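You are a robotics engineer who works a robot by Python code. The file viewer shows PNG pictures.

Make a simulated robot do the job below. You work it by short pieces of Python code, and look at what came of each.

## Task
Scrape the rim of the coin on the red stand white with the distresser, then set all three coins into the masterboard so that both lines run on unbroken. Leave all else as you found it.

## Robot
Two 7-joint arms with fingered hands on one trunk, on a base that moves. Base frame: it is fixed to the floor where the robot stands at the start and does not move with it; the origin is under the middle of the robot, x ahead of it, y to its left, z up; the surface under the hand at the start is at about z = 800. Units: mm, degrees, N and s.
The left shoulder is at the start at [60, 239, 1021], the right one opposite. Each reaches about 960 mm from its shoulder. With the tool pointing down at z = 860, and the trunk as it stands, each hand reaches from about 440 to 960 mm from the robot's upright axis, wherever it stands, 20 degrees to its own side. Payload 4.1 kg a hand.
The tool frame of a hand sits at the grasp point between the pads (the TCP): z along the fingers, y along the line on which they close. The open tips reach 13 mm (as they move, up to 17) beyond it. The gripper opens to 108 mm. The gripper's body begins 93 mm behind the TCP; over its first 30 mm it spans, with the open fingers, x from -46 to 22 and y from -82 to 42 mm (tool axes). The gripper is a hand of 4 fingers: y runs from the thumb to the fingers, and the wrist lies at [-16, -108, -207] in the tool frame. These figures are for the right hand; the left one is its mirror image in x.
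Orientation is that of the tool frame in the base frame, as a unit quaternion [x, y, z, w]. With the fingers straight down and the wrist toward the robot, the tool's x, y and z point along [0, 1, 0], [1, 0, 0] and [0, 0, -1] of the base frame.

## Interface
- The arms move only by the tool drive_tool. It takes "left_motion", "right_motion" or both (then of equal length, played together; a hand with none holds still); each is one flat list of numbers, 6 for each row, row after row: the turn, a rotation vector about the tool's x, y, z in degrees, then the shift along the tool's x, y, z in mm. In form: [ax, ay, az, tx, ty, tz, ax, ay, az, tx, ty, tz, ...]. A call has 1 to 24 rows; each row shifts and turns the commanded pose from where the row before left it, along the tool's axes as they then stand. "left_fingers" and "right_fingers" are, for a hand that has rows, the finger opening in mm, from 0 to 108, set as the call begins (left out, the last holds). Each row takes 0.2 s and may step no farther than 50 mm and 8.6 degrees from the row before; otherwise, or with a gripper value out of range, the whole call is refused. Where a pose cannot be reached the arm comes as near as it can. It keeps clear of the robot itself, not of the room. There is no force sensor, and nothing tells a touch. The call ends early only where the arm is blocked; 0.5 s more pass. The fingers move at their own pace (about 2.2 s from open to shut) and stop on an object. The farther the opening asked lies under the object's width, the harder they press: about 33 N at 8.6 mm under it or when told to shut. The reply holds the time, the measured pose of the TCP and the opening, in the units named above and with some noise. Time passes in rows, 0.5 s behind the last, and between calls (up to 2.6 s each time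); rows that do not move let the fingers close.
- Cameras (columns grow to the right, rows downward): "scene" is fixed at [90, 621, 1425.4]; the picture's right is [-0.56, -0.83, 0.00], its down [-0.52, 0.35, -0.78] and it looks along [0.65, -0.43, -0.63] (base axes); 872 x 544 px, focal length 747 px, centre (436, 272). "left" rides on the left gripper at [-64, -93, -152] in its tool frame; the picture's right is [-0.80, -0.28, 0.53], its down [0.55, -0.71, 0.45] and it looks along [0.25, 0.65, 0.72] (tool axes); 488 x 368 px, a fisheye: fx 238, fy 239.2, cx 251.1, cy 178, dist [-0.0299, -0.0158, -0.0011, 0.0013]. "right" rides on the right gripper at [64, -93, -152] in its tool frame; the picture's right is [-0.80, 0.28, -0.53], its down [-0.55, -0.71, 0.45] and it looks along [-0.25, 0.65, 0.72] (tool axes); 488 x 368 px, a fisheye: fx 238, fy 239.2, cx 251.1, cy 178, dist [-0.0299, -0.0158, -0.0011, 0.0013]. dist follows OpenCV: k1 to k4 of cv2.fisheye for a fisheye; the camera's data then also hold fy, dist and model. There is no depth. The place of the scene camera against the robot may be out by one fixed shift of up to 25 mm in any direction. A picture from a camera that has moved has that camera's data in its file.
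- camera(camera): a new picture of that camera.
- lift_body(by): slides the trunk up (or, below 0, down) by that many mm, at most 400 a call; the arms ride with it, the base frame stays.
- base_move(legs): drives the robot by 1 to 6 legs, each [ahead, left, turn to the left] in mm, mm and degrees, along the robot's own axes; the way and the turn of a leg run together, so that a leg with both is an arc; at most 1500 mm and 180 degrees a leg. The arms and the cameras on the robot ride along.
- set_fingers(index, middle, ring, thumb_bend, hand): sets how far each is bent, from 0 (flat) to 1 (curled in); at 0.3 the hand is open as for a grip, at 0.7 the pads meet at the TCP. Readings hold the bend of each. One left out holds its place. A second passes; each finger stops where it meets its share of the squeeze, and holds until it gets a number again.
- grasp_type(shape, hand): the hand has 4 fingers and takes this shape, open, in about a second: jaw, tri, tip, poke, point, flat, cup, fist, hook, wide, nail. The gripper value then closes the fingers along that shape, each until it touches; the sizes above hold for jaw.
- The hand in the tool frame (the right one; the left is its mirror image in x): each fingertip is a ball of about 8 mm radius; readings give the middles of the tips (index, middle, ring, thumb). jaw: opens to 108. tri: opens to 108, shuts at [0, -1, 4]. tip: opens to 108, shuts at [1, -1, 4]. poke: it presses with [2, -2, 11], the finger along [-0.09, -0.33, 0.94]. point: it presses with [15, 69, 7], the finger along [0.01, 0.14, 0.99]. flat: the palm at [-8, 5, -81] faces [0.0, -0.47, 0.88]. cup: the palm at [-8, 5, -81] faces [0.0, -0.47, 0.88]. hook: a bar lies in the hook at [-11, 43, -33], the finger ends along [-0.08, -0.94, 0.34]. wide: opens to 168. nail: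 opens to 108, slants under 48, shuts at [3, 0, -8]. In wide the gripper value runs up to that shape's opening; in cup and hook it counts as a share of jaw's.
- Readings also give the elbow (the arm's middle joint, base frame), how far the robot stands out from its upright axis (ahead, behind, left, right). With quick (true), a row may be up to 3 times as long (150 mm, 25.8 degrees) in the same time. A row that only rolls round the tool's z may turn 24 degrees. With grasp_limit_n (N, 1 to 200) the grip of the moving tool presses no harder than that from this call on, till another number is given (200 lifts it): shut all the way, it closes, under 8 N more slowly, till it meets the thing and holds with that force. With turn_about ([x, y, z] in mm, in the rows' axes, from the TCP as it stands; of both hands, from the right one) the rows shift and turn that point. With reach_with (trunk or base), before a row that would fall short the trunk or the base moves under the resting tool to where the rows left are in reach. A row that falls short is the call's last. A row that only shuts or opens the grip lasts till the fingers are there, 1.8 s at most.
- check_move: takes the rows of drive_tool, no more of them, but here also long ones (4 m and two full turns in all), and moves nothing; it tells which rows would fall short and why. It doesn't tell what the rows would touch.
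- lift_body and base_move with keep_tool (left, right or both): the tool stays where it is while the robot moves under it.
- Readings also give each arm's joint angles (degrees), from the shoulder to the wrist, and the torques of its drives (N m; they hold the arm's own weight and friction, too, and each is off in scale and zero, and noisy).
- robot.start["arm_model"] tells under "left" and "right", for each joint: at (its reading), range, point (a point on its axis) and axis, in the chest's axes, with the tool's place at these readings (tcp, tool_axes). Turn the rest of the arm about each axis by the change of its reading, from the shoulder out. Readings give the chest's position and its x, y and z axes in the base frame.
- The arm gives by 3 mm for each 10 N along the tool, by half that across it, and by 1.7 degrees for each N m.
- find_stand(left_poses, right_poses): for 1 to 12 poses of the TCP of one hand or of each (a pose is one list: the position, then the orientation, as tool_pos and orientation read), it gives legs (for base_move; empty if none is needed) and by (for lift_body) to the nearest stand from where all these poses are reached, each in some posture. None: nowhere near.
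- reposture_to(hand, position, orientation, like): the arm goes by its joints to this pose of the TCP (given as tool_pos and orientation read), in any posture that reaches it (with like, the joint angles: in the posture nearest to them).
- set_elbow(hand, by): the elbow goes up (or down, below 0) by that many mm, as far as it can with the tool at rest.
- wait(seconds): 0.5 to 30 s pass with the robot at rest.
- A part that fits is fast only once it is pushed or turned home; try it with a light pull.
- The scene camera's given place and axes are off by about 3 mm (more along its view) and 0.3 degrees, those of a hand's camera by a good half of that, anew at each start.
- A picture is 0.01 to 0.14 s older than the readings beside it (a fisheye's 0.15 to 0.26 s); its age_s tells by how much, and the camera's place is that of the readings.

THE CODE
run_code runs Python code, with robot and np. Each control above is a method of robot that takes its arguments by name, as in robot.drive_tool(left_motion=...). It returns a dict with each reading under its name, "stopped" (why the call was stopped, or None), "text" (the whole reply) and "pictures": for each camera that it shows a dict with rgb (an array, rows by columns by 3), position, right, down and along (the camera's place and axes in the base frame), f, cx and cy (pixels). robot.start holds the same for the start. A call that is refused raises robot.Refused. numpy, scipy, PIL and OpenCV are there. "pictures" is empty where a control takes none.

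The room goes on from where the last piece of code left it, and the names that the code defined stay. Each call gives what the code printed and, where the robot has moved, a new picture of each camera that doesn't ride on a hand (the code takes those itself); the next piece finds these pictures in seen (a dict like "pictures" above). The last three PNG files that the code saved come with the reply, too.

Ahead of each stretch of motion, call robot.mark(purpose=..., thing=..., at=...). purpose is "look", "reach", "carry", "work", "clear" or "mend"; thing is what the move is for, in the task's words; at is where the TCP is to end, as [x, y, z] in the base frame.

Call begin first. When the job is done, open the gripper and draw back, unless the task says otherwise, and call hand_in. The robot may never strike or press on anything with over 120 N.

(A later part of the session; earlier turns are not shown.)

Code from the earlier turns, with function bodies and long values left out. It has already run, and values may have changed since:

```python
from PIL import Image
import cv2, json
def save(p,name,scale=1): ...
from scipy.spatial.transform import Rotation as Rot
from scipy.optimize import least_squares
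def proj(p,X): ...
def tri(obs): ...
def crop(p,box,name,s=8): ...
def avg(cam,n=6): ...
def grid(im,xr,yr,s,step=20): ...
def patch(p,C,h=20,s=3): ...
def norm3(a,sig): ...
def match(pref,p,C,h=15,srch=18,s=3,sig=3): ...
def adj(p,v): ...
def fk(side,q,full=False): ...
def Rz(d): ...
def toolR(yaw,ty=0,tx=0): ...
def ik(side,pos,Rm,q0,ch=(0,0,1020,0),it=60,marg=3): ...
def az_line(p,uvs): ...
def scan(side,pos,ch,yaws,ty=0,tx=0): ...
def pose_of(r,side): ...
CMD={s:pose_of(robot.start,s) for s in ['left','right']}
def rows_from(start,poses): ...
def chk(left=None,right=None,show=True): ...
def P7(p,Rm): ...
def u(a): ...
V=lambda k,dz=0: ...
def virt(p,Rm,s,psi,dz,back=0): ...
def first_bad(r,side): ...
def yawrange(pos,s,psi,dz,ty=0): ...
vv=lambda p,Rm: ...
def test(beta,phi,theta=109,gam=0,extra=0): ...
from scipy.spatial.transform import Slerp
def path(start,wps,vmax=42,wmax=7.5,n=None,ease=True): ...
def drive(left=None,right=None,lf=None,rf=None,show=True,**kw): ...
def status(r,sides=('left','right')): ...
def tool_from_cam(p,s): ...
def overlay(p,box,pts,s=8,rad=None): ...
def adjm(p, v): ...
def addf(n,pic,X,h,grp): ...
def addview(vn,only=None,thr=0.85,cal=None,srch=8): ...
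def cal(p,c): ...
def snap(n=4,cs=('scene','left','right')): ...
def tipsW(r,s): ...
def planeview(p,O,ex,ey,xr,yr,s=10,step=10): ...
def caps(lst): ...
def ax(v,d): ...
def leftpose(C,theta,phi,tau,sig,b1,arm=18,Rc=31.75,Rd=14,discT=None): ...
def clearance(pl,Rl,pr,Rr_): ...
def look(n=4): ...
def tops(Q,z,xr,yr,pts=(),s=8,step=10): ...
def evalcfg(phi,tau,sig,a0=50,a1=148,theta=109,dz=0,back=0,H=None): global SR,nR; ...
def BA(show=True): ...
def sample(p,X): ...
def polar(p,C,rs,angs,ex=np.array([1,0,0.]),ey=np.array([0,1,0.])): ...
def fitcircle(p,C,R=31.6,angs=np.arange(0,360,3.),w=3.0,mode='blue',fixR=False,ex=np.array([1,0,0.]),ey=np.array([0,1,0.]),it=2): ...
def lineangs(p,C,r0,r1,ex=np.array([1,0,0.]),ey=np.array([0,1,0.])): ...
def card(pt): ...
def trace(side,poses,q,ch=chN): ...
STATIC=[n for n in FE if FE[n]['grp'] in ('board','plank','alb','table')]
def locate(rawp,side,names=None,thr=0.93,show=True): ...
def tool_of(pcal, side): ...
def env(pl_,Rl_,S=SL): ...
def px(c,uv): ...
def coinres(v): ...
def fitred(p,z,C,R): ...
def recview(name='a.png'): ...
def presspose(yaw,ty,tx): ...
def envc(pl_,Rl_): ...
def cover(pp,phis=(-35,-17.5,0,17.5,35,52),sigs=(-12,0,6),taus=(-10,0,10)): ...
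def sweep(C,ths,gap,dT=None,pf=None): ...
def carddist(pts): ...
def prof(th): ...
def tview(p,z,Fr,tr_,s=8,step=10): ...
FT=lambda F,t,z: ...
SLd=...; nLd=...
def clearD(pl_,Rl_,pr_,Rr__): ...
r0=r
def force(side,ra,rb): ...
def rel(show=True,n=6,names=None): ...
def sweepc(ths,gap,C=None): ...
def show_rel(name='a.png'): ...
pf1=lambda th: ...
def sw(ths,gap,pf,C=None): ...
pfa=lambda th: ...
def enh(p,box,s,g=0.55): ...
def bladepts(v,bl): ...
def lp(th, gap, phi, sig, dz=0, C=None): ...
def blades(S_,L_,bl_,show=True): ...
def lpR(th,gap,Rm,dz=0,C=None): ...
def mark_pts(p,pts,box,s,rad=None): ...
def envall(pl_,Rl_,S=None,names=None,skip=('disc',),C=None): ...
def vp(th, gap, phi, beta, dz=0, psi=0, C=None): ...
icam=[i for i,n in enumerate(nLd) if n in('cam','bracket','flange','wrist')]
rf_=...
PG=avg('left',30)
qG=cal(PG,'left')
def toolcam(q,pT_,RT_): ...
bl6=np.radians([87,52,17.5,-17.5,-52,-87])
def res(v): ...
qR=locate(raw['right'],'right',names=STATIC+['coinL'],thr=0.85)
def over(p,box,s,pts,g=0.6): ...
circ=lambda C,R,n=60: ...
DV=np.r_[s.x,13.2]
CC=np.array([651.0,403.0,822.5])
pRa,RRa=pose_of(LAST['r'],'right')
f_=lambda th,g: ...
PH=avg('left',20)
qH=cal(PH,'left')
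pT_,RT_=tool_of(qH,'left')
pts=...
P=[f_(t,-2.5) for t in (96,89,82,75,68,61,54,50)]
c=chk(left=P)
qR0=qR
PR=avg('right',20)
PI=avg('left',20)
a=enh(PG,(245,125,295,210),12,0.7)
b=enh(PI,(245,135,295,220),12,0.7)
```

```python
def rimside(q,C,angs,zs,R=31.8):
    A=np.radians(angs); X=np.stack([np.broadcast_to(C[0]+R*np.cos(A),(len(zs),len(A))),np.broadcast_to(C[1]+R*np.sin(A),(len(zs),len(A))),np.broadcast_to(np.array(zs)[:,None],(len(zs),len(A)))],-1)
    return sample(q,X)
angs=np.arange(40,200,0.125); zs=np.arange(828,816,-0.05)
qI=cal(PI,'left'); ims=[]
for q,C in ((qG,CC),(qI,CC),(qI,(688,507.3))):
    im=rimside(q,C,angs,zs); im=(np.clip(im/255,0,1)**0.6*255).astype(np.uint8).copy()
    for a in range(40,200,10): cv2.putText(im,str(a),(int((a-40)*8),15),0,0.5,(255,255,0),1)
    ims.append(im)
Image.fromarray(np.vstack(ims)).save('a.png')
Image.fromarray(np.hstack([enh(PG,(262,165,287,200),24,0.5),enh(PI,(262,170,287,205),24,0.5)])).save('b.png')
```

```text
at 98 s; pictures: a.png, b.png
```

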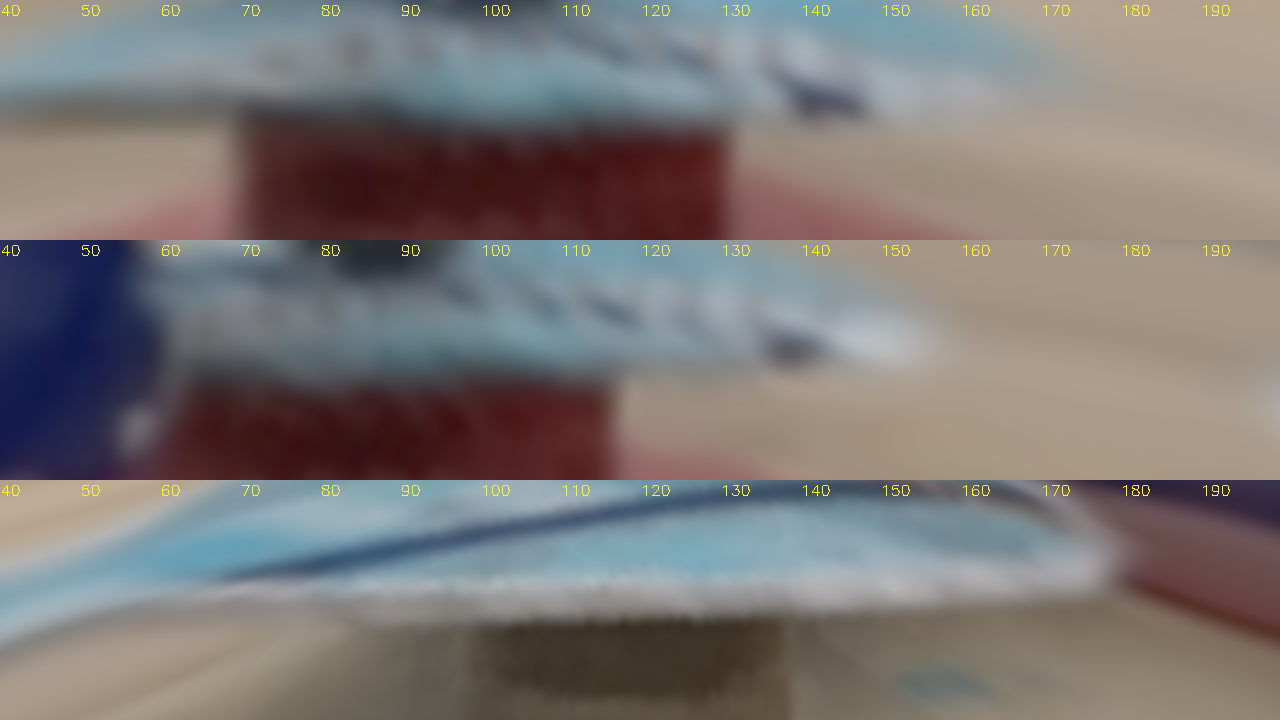

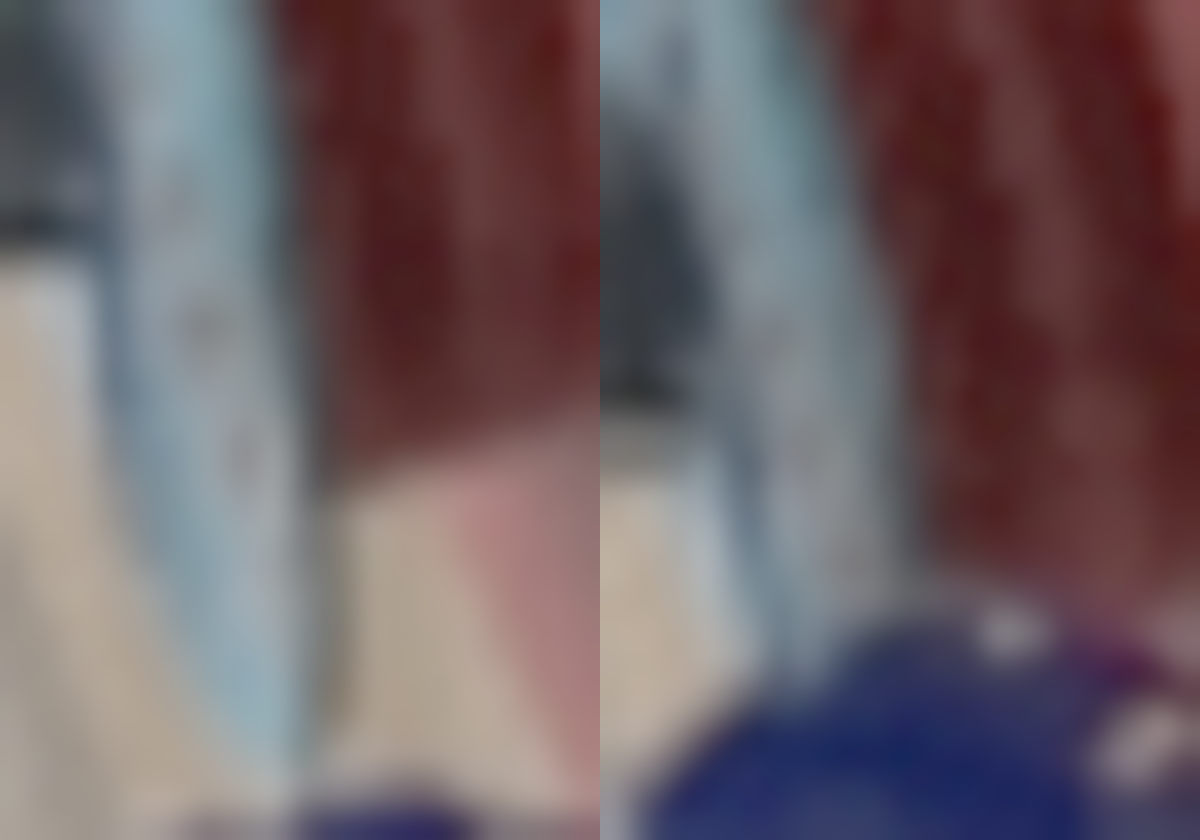

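```python
Image.fromarray(enh(PI,(245,185,305,245),18,0.55)).save('a.png')
```

```text
at 98 s; pictures: a.png
```

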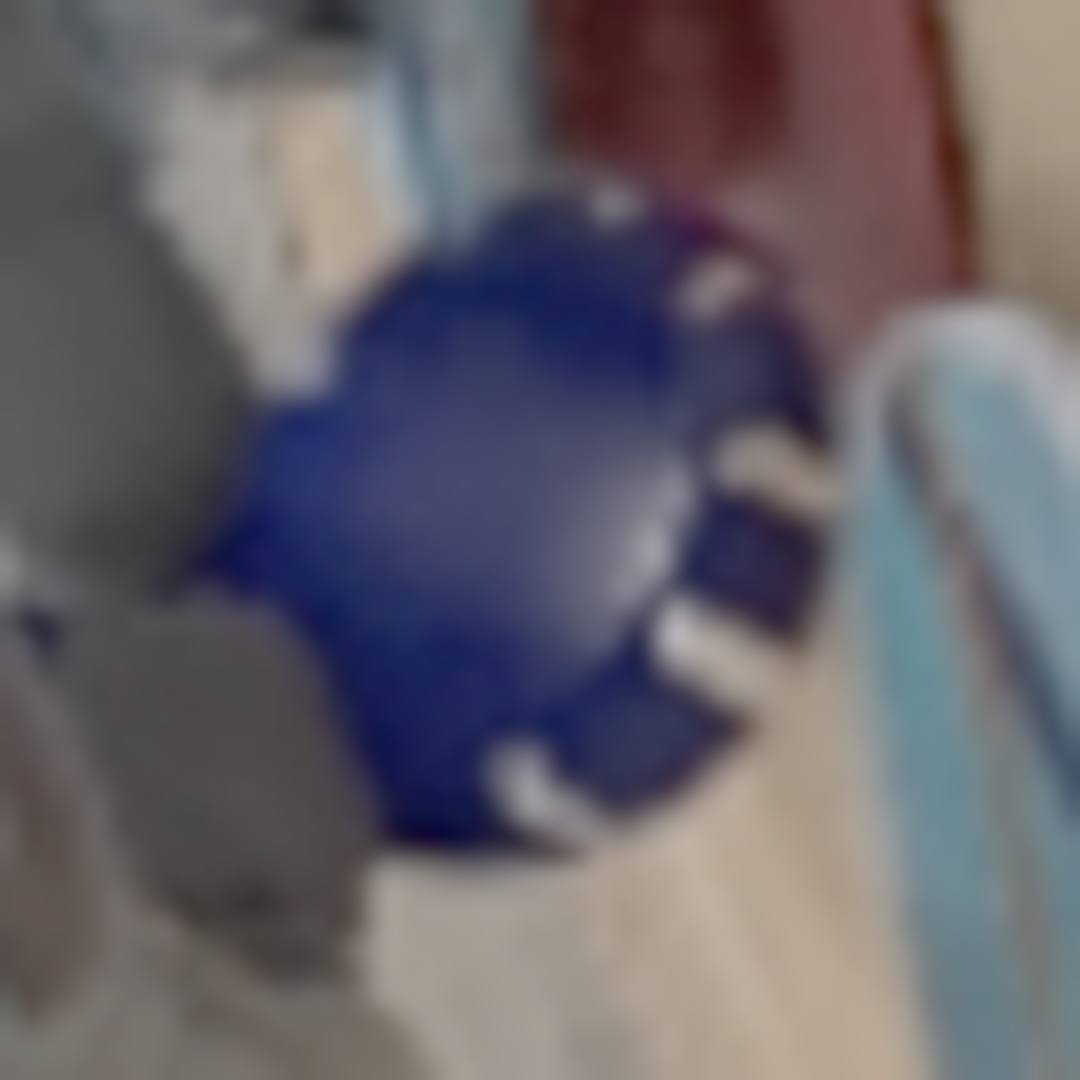

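```python
f_=lambda th,g:vp(th,g,98,77,13)
pull=[f_(t,-2.6) for t in (58,66,74,82,90,98)]
back=[f_(t,1.0) for t in (92,84,76,68,60)]+[f_(54,-0.5)]
P=pull+back+pull+back
print([envall(*p) for p in P[:12]],[clearD(*p,pRa,RRa)[0] for p in P[:12]])
print([envall(*p,SLd[icam],[nLd[i] for i in icam])[0] for p in P[:12]])
rows=np.array(rows_from(CMD['left'],P)).reshape(-1,6); print(np.linalg.norm(rows[:,:3],axis=1).round(1))
```

```text
[(np.float64(7.5), 'plank', 'disc'), (np.float64(7.5), 'plank', 'disc'), (np.float64(7.5), 'plank', 'disc'), (np.float64(7.5), 'plank', 'disc'), (np.float64(7.5), 'plank', 'disc'), (np.float64(7.5), 'plank', 'disc'), (np.float64(7.5), 'plank', 'disc'), (np.float64(7.5), 'plank', 'disc'), (np.float64(7.5), 'plank', 'disc'), (np.float64(7.5), 'plank', 'disc'), (np.float64(7.5), 'plank', 'disc'), (np.float64(7.5), 'plank', 'disc')] [3, 4, 4, 5, 5, 5, 8, 8, 7, 7, 6, 4]
[np.float64(9.0), np.float64(9.0), np.float64(9.0), np.float64(9.0), np.float64(9.0), np.float64(9.4), np.float64(9.0), np.float64(9.0), np.float64(9.0), np.float64(9.0), np.float64(9.0), np.float64(9.0)]
[8.9 8.  8.  8.  8.  8.  6.  8.  8.  8.  8.  6.  4.  8.  8.  8.  8.  8.
 6.  8.  8.  8.  8.  6. ]
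at 98 s; pictures: none, as the robot has not moved
```

```python
r=drive(left=[f_(53,-2.6)]+pull)
PJ=avg('left',8); print(force('left',rf_,r))
Image.fromarray(enh(PJ,(245,185,305,245),18,0.55)).save('a.png')
```

```text
t 99.9 stopped None chest [38.4, 135.8, 1003.6]
left [656.  446.6 842.8] err [1.  2.  0.3] rot [0.14 0.07 0.1 ] w 0.0 tips [[-2.8, 11.0, -6.2], [9.0, -1.4, -62.5], [27.3, -3.7, -70.5], [-2.3, -8.2, -8.7]] bend [0.72, 1.0, 1.0, 0.26] 
   q [28.9, 52.5, -27.5, 125.9, 50.8, -39.2, -55.9] tau [16.38, 10.33, 10.02, 3.24, -0.78, 0.85, 0.21]
[ 3.1  1.6 -0.8]
at 100 s; pictures: scene, a.png
```

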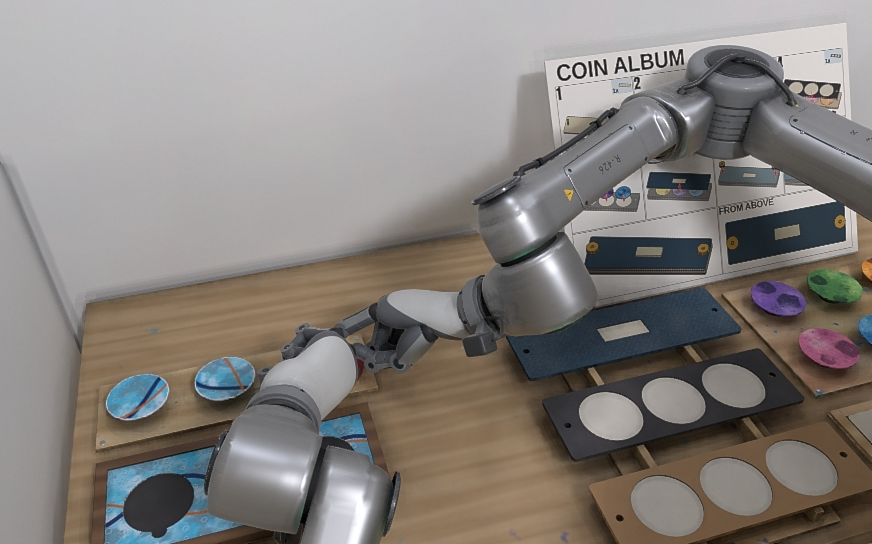

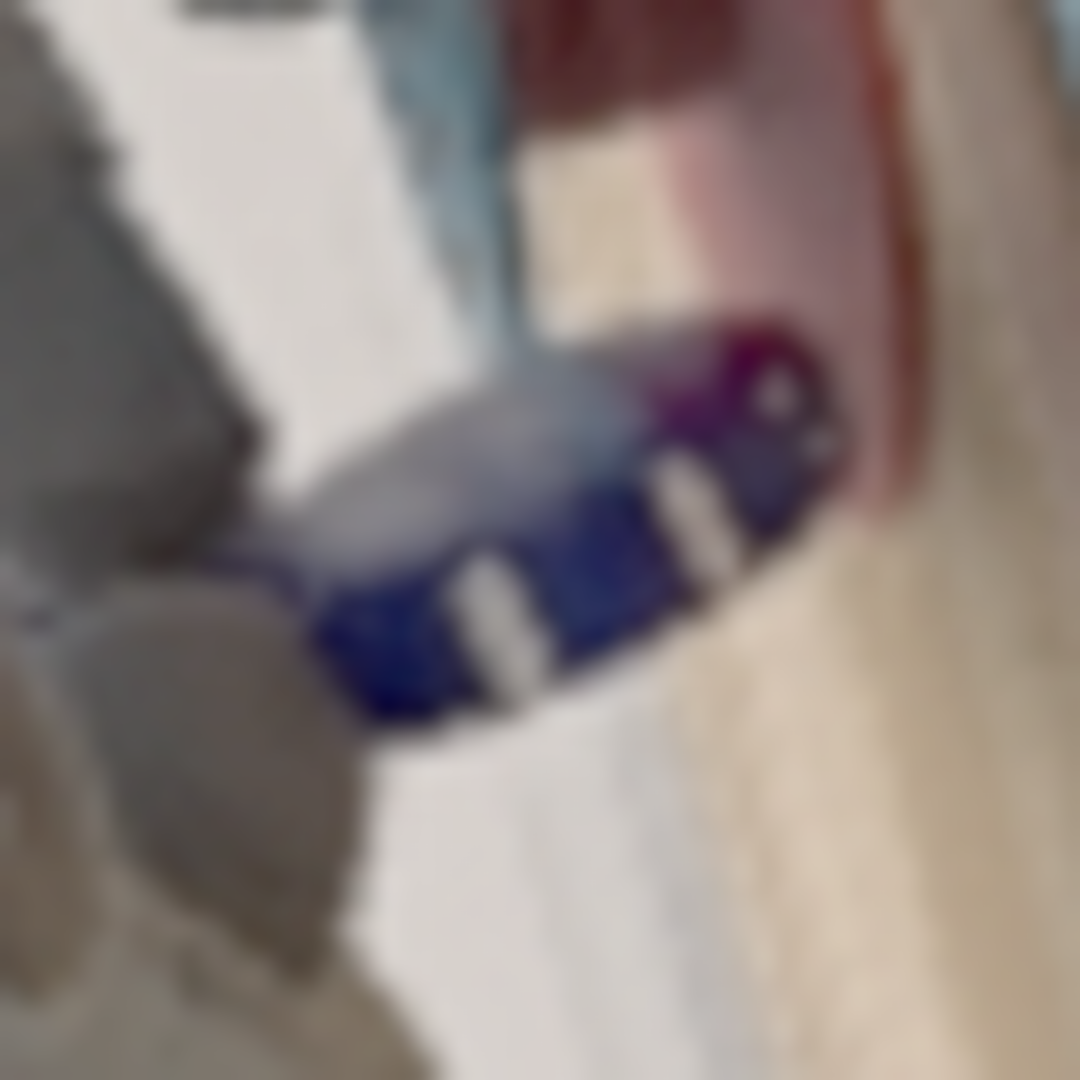

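```python
p0,R0_=CMD['left']
tgt=(np.array([668,478,862.]),toolR(-40,0))
Rmid=Slerp([0,1],Rot.from_matrix([R0_,tgt[1]]))
wps=[(p0+5*u(98)+[0,0,10],R0_),(p0+14*u(90)+[0,0,22],Rmid(0.3).as_matrix()),tgt]
P=path(CMD['left'],wps,vmax=20)
print([envall(*p)[0] for p in P],[clearD(*p,pRa,RRa)[0] for p in P])
c=chk(left=P)
if not c.get('left hand would fall short'):
    robot.mark(purpose='mend',thing='distresser, rolled in the pinch',at=tgt[0].tolist())
    r=drive(left=P)
    raw,Q,qL,pTL,RTL,Cn=rel(n=12)
    save(raw['left'],'a.png',2.5)
    crop(raw['scene'],(215,285,385,405),'b.png',7)
    crop(raw['right'],(170,70,310,210),'c.png',8)
```

```text
[np.float64(14.5), np.float64(22.0), np.float64(29.3), np.float64(34.6), np.float64(37.7), np.float64(40.3), np.float64(41.4), np.float64(40.9), np.float64(40.2), np.float64(39.5), np.float64(38.8), np.float64(38.2), np.float64(37.7)] [10, 14, 17, 22, 26, 31, 36, 40, 41, 43, 45, 47, 48]
every row is in reach
left fingertips at the last pose, as now bent (base frame): [[676.0, 469.0, 868.0], [674.0, 487.0, 925.0], [684.0, 502.0, 933.0], [662.0, 482.0, 871.0]]
t 103.0 stopped None chest [39.3, 136.7, 1002.3]
left [668.5 477.4 860.9] err [ 0.5 -0.6 -1.1] rot [-0.    0.    0.16] w 0.0 tips [[-2.3, 9.9, -6.6], [9.0, -1.4, -62.5], [27.3, -3.7, -70.5], [-1.5, -9.8, -7.4]] bend [0.73, 1.0, 1.0, 0.27] 
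   q [55.6, 48.7, -27.5, 102.3, 76.6, -83.5, -0.3] tau [23.46, 11.44, 11.44, 2.55, -0.61, 0.75, 0.14]
left n 7 rms 0.13 corr [ 0.83  0.26 -0.78 -0.    0.11  0.14]
coin [653.  402.5 823.5] e 0.17 84 disc [652.8 466.  863.5] gap 17.38 az 90.2 tool err [-0.5  0.1 -1.4] {'navy': [-108.0, -19.4, 143.8], 'orange': [53.2, 170.2]}
at 103 s; pictures: scene, a.png, b.png, c.png
```

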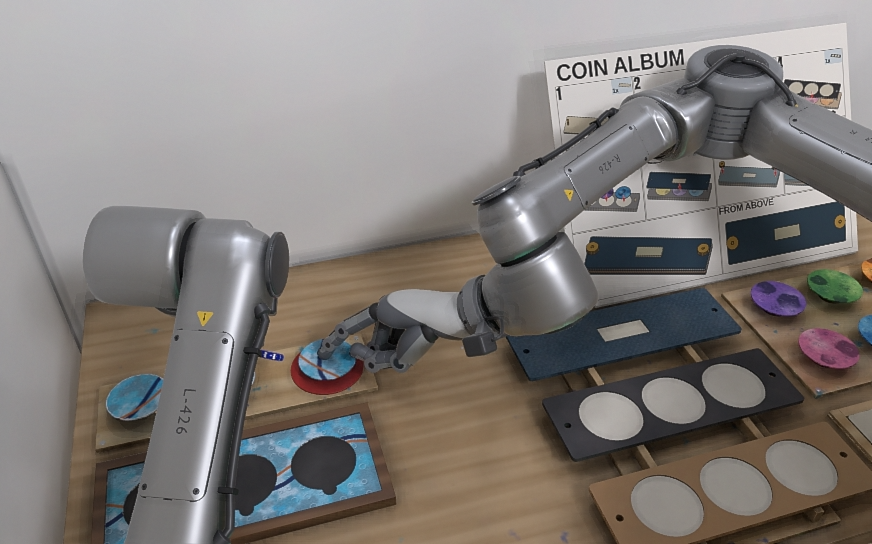

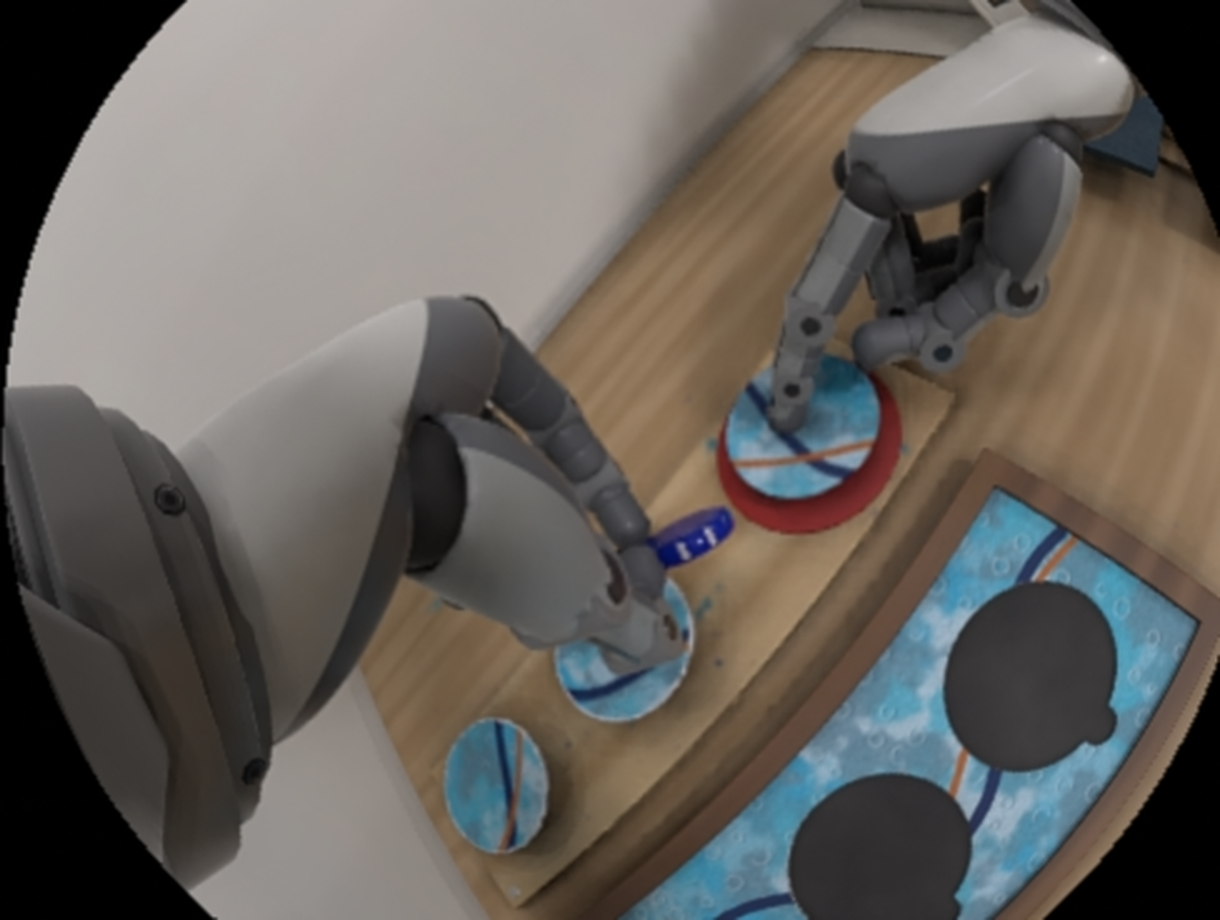

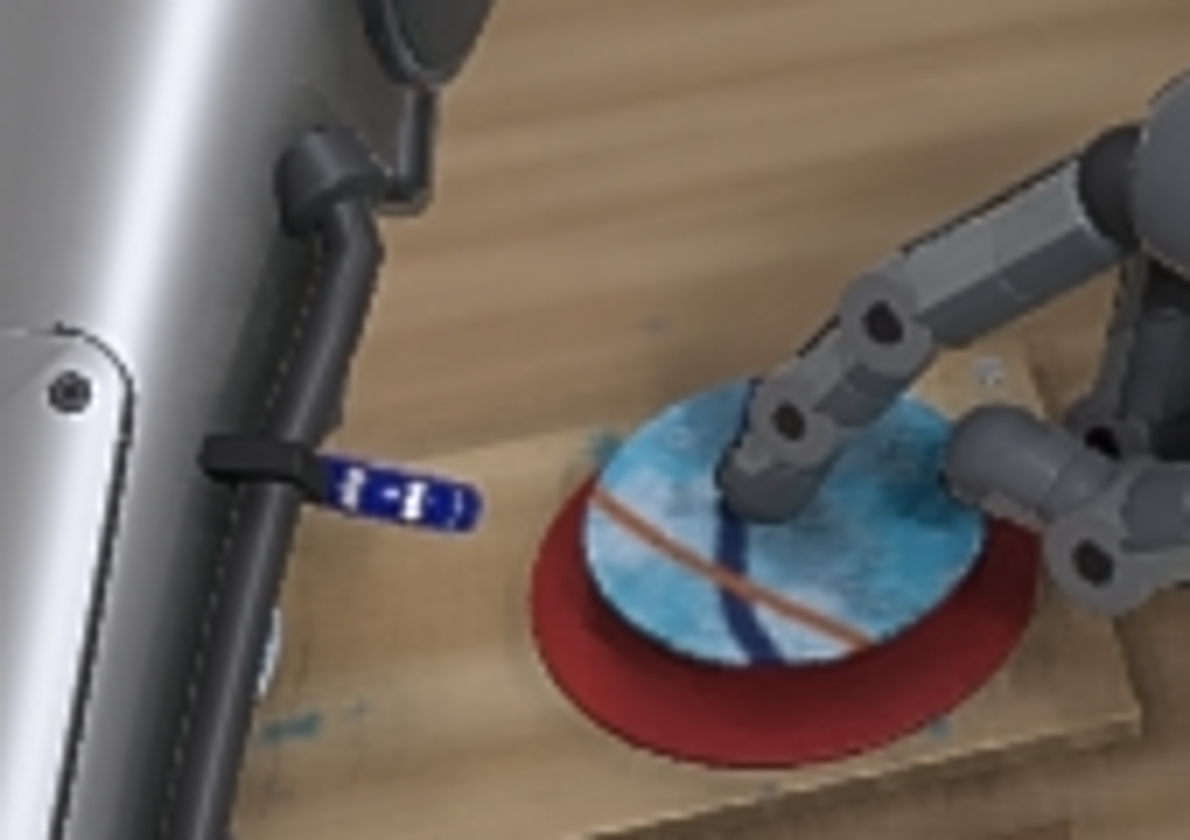

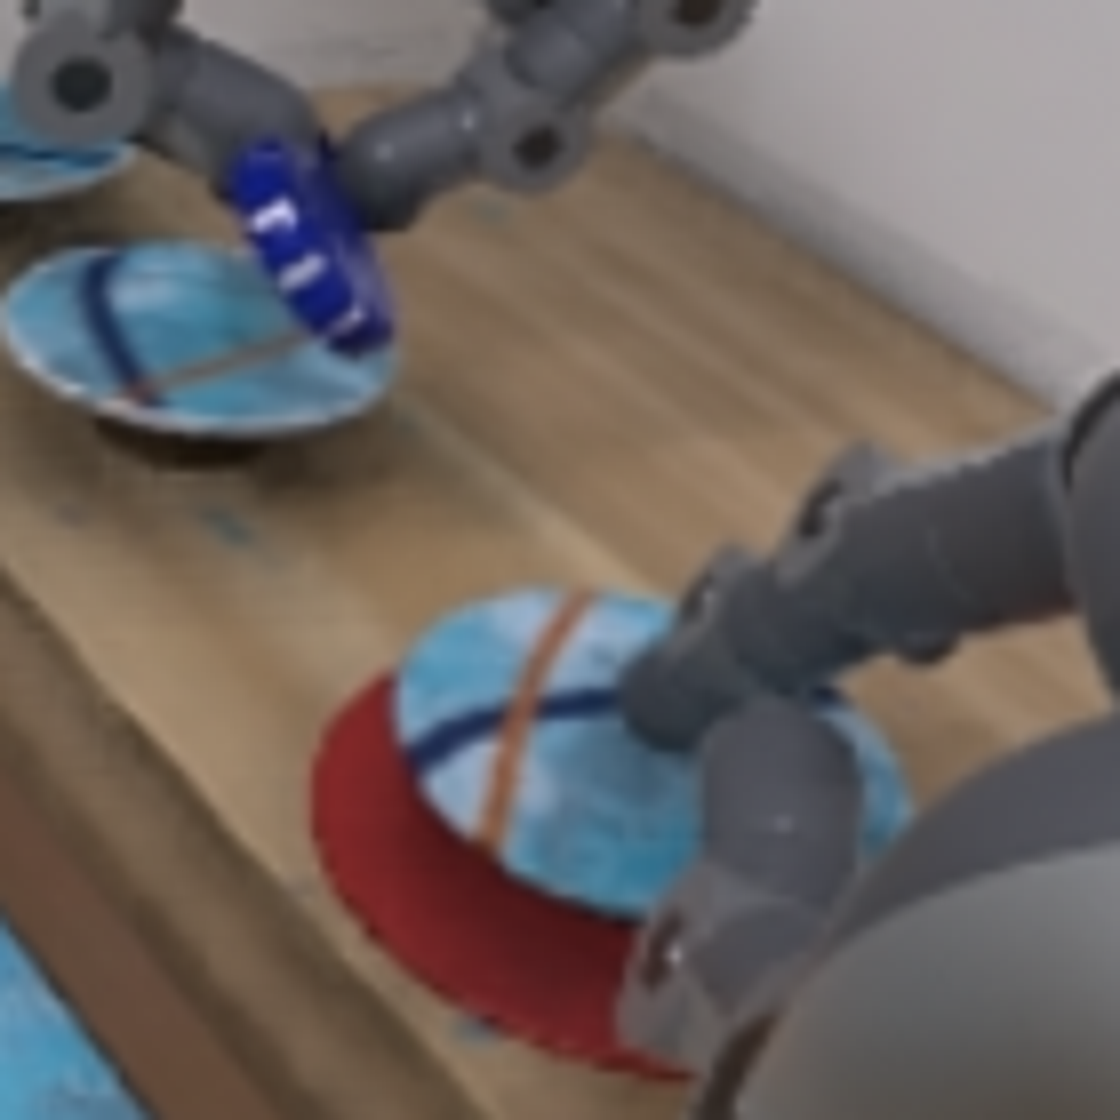

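```python
qR=locate(raw['right'],'right',names=STATIC+['coinL','coinM'],thr=0.85); qS=Q['scene']
Image.fromarray(enh(raw['left'],(245,190,305,240),18,0.7)).save('a.png')
Image.fromarray(enh(raw['scene'],(252,340,292,370),26,0.8)).save('b.png')
Image.fromarray(enh(raw['right'],(190,80,230,122),24,0.7)).save('c.png')
```

```text
right n 12 rms 0.27 corr [ 1.29  0.68  0.21 -0.1   0.15  0.05]
at 103 s; pictures: a.png, b.png, c.png
```

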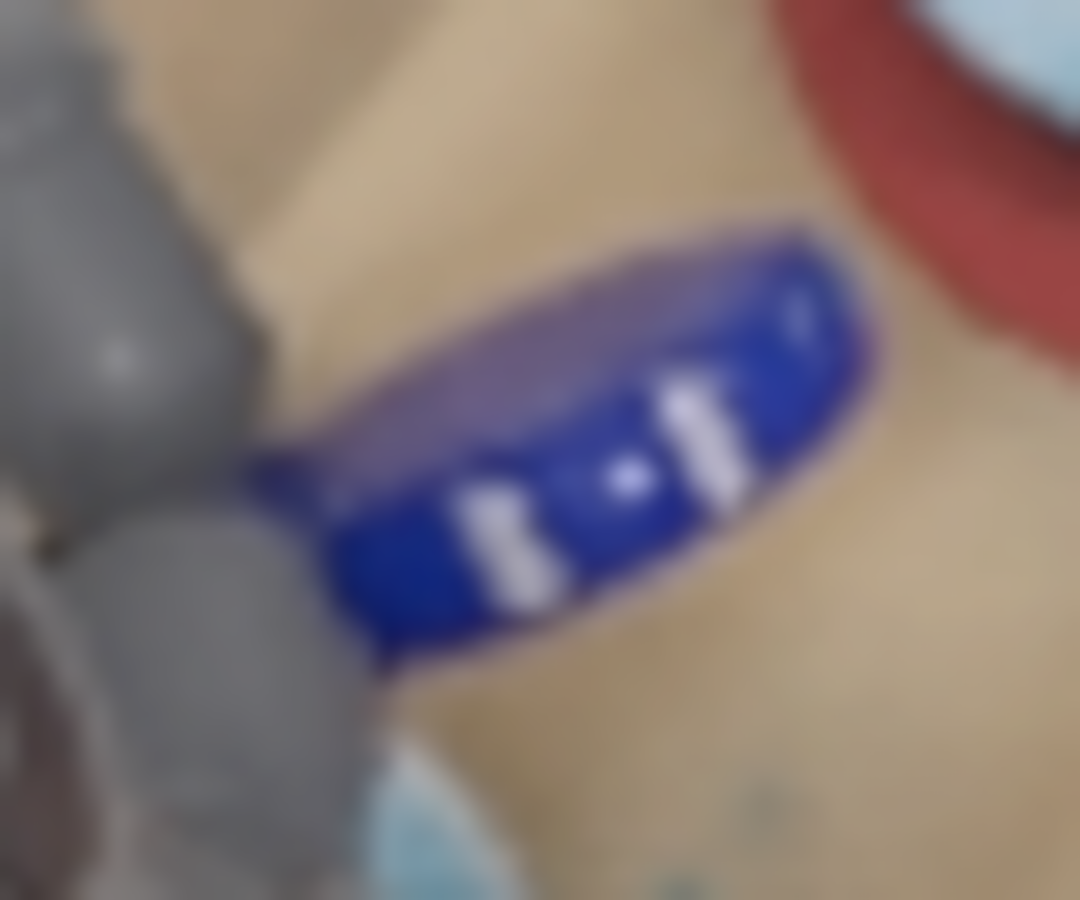

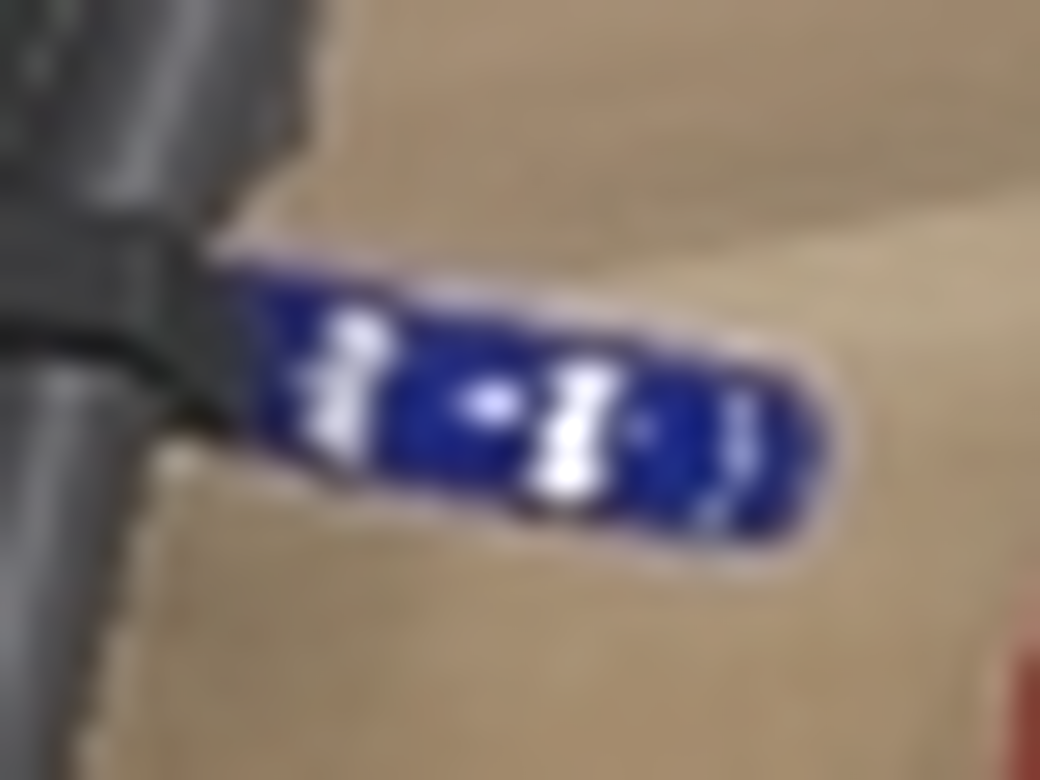

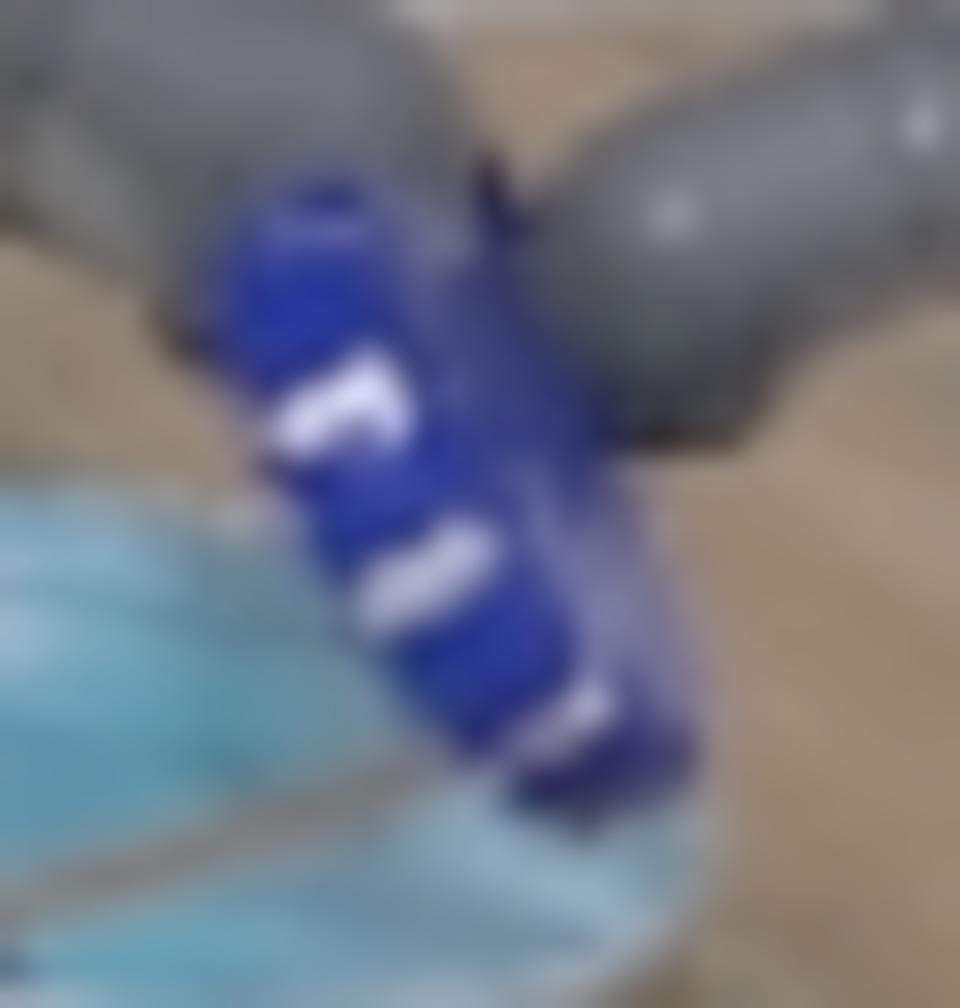

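```python
OB=[(qL,[87,52,17.5],np.array([(510,550),(705,440),(800,325)])/18+[245,190]-0.5),
    (qS,[87,52,17.5],np.array([(345,385),(575,430),(735,440)])/26+[252,340]-0.5),
    (qR,[52,17.5,-17.5,-52],np.array([(320,225),(335,410),(425,578),(560,730)])/24+[190,80]-0.5)]
def dpts(v,ph,r,z=0):
    ph=np.radians(ph); loc=np.stack([-r*np.cos(ph),-r*np.sin(ph),0*ph+z],1)
    return v[:3]+Rot.from_rotvec(np.radians(v[3:6])).apply(loc)
def res(v):
    out=[(proj(q,pTL+dpts(v,np.array(ph)*v[7],v[6])@RTL.T)-o).ravel()/0.4 for q,ph,o in OB]
    return np.r_[np.concatenate(out),(v[7]-1)/0.05]
s=least_squares(res,[-19,-2,-6,55,5,5,13.5,1]); print(s.x.round(2),s.fun.round(1))
DV2=s.x; RD2=Rot.from_rotvec(np.radians(DV2[3:6])).as_matrix(); print(RD2.round(2),'neck',(DV2[:3]+RD2@[17,0,0]).round(1))
ph=np.arange(0,360,10.)
ims=[]
for q,box,sc in ((qL,(245,190,305,240),10),(qS,(250,335,300,376),12),(qR,(185,80,235,122),12)):
    pts=[(pTL+dpts(DV2,ph,15,z)@RTL.T,c_) for z,c_ in((-2.5,(255,255,0)),(2.5,(0,255,0)))]+[(pTL+dpts(DV2,np.array([122,87,52,17.5,-17.5,-52,-87]),DV2[6])@RTL.T,(255,0,0))]
    ims.append(over(q,box,sc,pts,0.7)[:490])
Image.fromarray(np.hstack(ims)).save('a.png')
```

```text
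[-22.79  -4.91  -3.84  51.57  -9.11  21.21  13.95   0.92] [ 1.4  0.1 -2.3  1.2  4.7  2.4  0.6 -2.1 -2.7 -4.4 -0.2 -2.5 -3.7  3.2
  2.6 -0.1  3.4  0.8 -2.1 -1.2 -1.6]
[[ 0.93 -0.38  0.02]
 [ 0.25  0.56 -0.79]
 [ 0.29  0.73  0.62]] neck [-7.1 -0.7  1.1]
at 103 s; pictures: a.png
```

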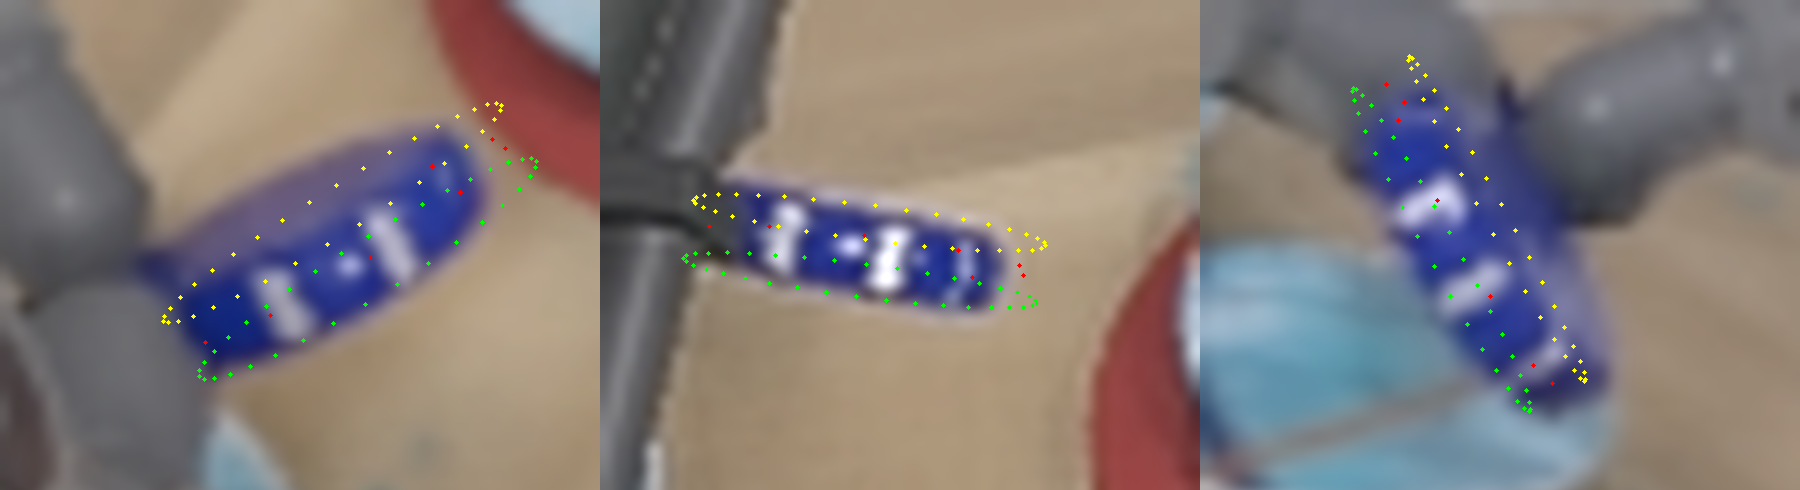

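```python
import itertools
lab=[122,87,52,17.5,-17.5,-52,-87,-122]; out=[]
for a,b,c_ in itertools.product((0,1,2),(0,1,2),(1,2,3)):
    OB2=[(OB[0][0],lab[a:a+3],OB[0][2]),(OB[1][0],lab[b:b+3],OB[1][2]),(OB[2][0],lab[c_:c_+4],OB[2][2])]
    def res(v):
        o_=[(proj(q,pTL+dpts(v,np.array(ph)*v[7],v[6])@RTL.T)-o).ravel()/0.4 for q,ph,o in OB2]
        return np.r_[np.concatenate(o_),(v[7]-1)/0.05]
    s=least_squares(res,[-19,-2,-6,55,5,5,13.5,1]); out.append((round(s.cost,1),a,b,c_,s.x))
out.sort(key=lambda t:t[0])
for o in out[:6]: print(o[:4],o[4].round(1),'neck',(o[4][:3]+Rot.from_rotvec(np.radians(o[4][3:6])).apply([17,0,0])).round(1))
```

```text
(np.float64(15.7), 1, 1, 1) [-17.7  -0.6  -1.5  44.6   9.6   2.8  14.3   1. ] neck [-1.   1.2 -3.8]
(np.float64(16.6), 2, 2, 2) [-17.7  -0.6  -1.5  46.2  -4.2  35.7  14.4   1. ] neck [-3.7  7.8  3.4]
(np.float64(48.9), 2, 2, 1) [-11.5   6.6   4.1  40.    3.7  29.3  18.    0.9] neck [ 3.4 14.6  6. ]
(np.float64(62.4), 1, 1, 2) [-22.8  -4.9  -3.8  51.6  -9.1  21.2  13.9   0.9] neck [-7.1 -0.7  1.1]
(np.float64(62.9), 0, 0, 1) [-22.7  -4.9  -3.9  51.8   5.6  -8.7  13.9   0.9] neck [-6.  -6.5 -6.4]
(np.float64(63.5), 2, 2, 3) [-22.6  -4.9  -3.9  48.6 -23.3  50.3  14.    0.9] neck [-12.5   3.6   6.8]
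at 103 s; pictures: none, as the robot has not moved
```

```python
DV2=out[0][4]; RD2=Rot.from_rotvec(np.radians(DV2[3:6])).as_matrix(); print(DV2.round(2)); print(RD2.round(2))
ims=[]
for q,box,sc in ((qL,(245,190,305,240),10),(qS,(250,335,300,376),12),(qR,(185,80,235,122),12)):
    pts=[(pTL+dpts(DV2,ph,r_,z)@RTL.T,c_) for r_,z,c_ in((14,-3.3,(255,255,0)),(14,3.3,(0,255,0)),(15,0,(0,255,255)))]+[(pTL+dpts(DV2,np.array([122,87,52,17.5,-17.5,-52,-87])*DV2[7],DV2[6])@RTL.T,(255,0,0))]
    ims.append(over(q,box,sc,pts,0.7)[:490])
Image.fromarray(np.hstack(ims)).save('a.png')
```

```text
[-17.71  -0.58  -1.51  44.56   9.58   2.79  14.33   1.01]
[[ 0.99  0.02  0.17]
 [ 0.11  0.71 -0.69]
 [-0.13  0.7   0.7 ]]
at 103 s; pictures: a.png
```

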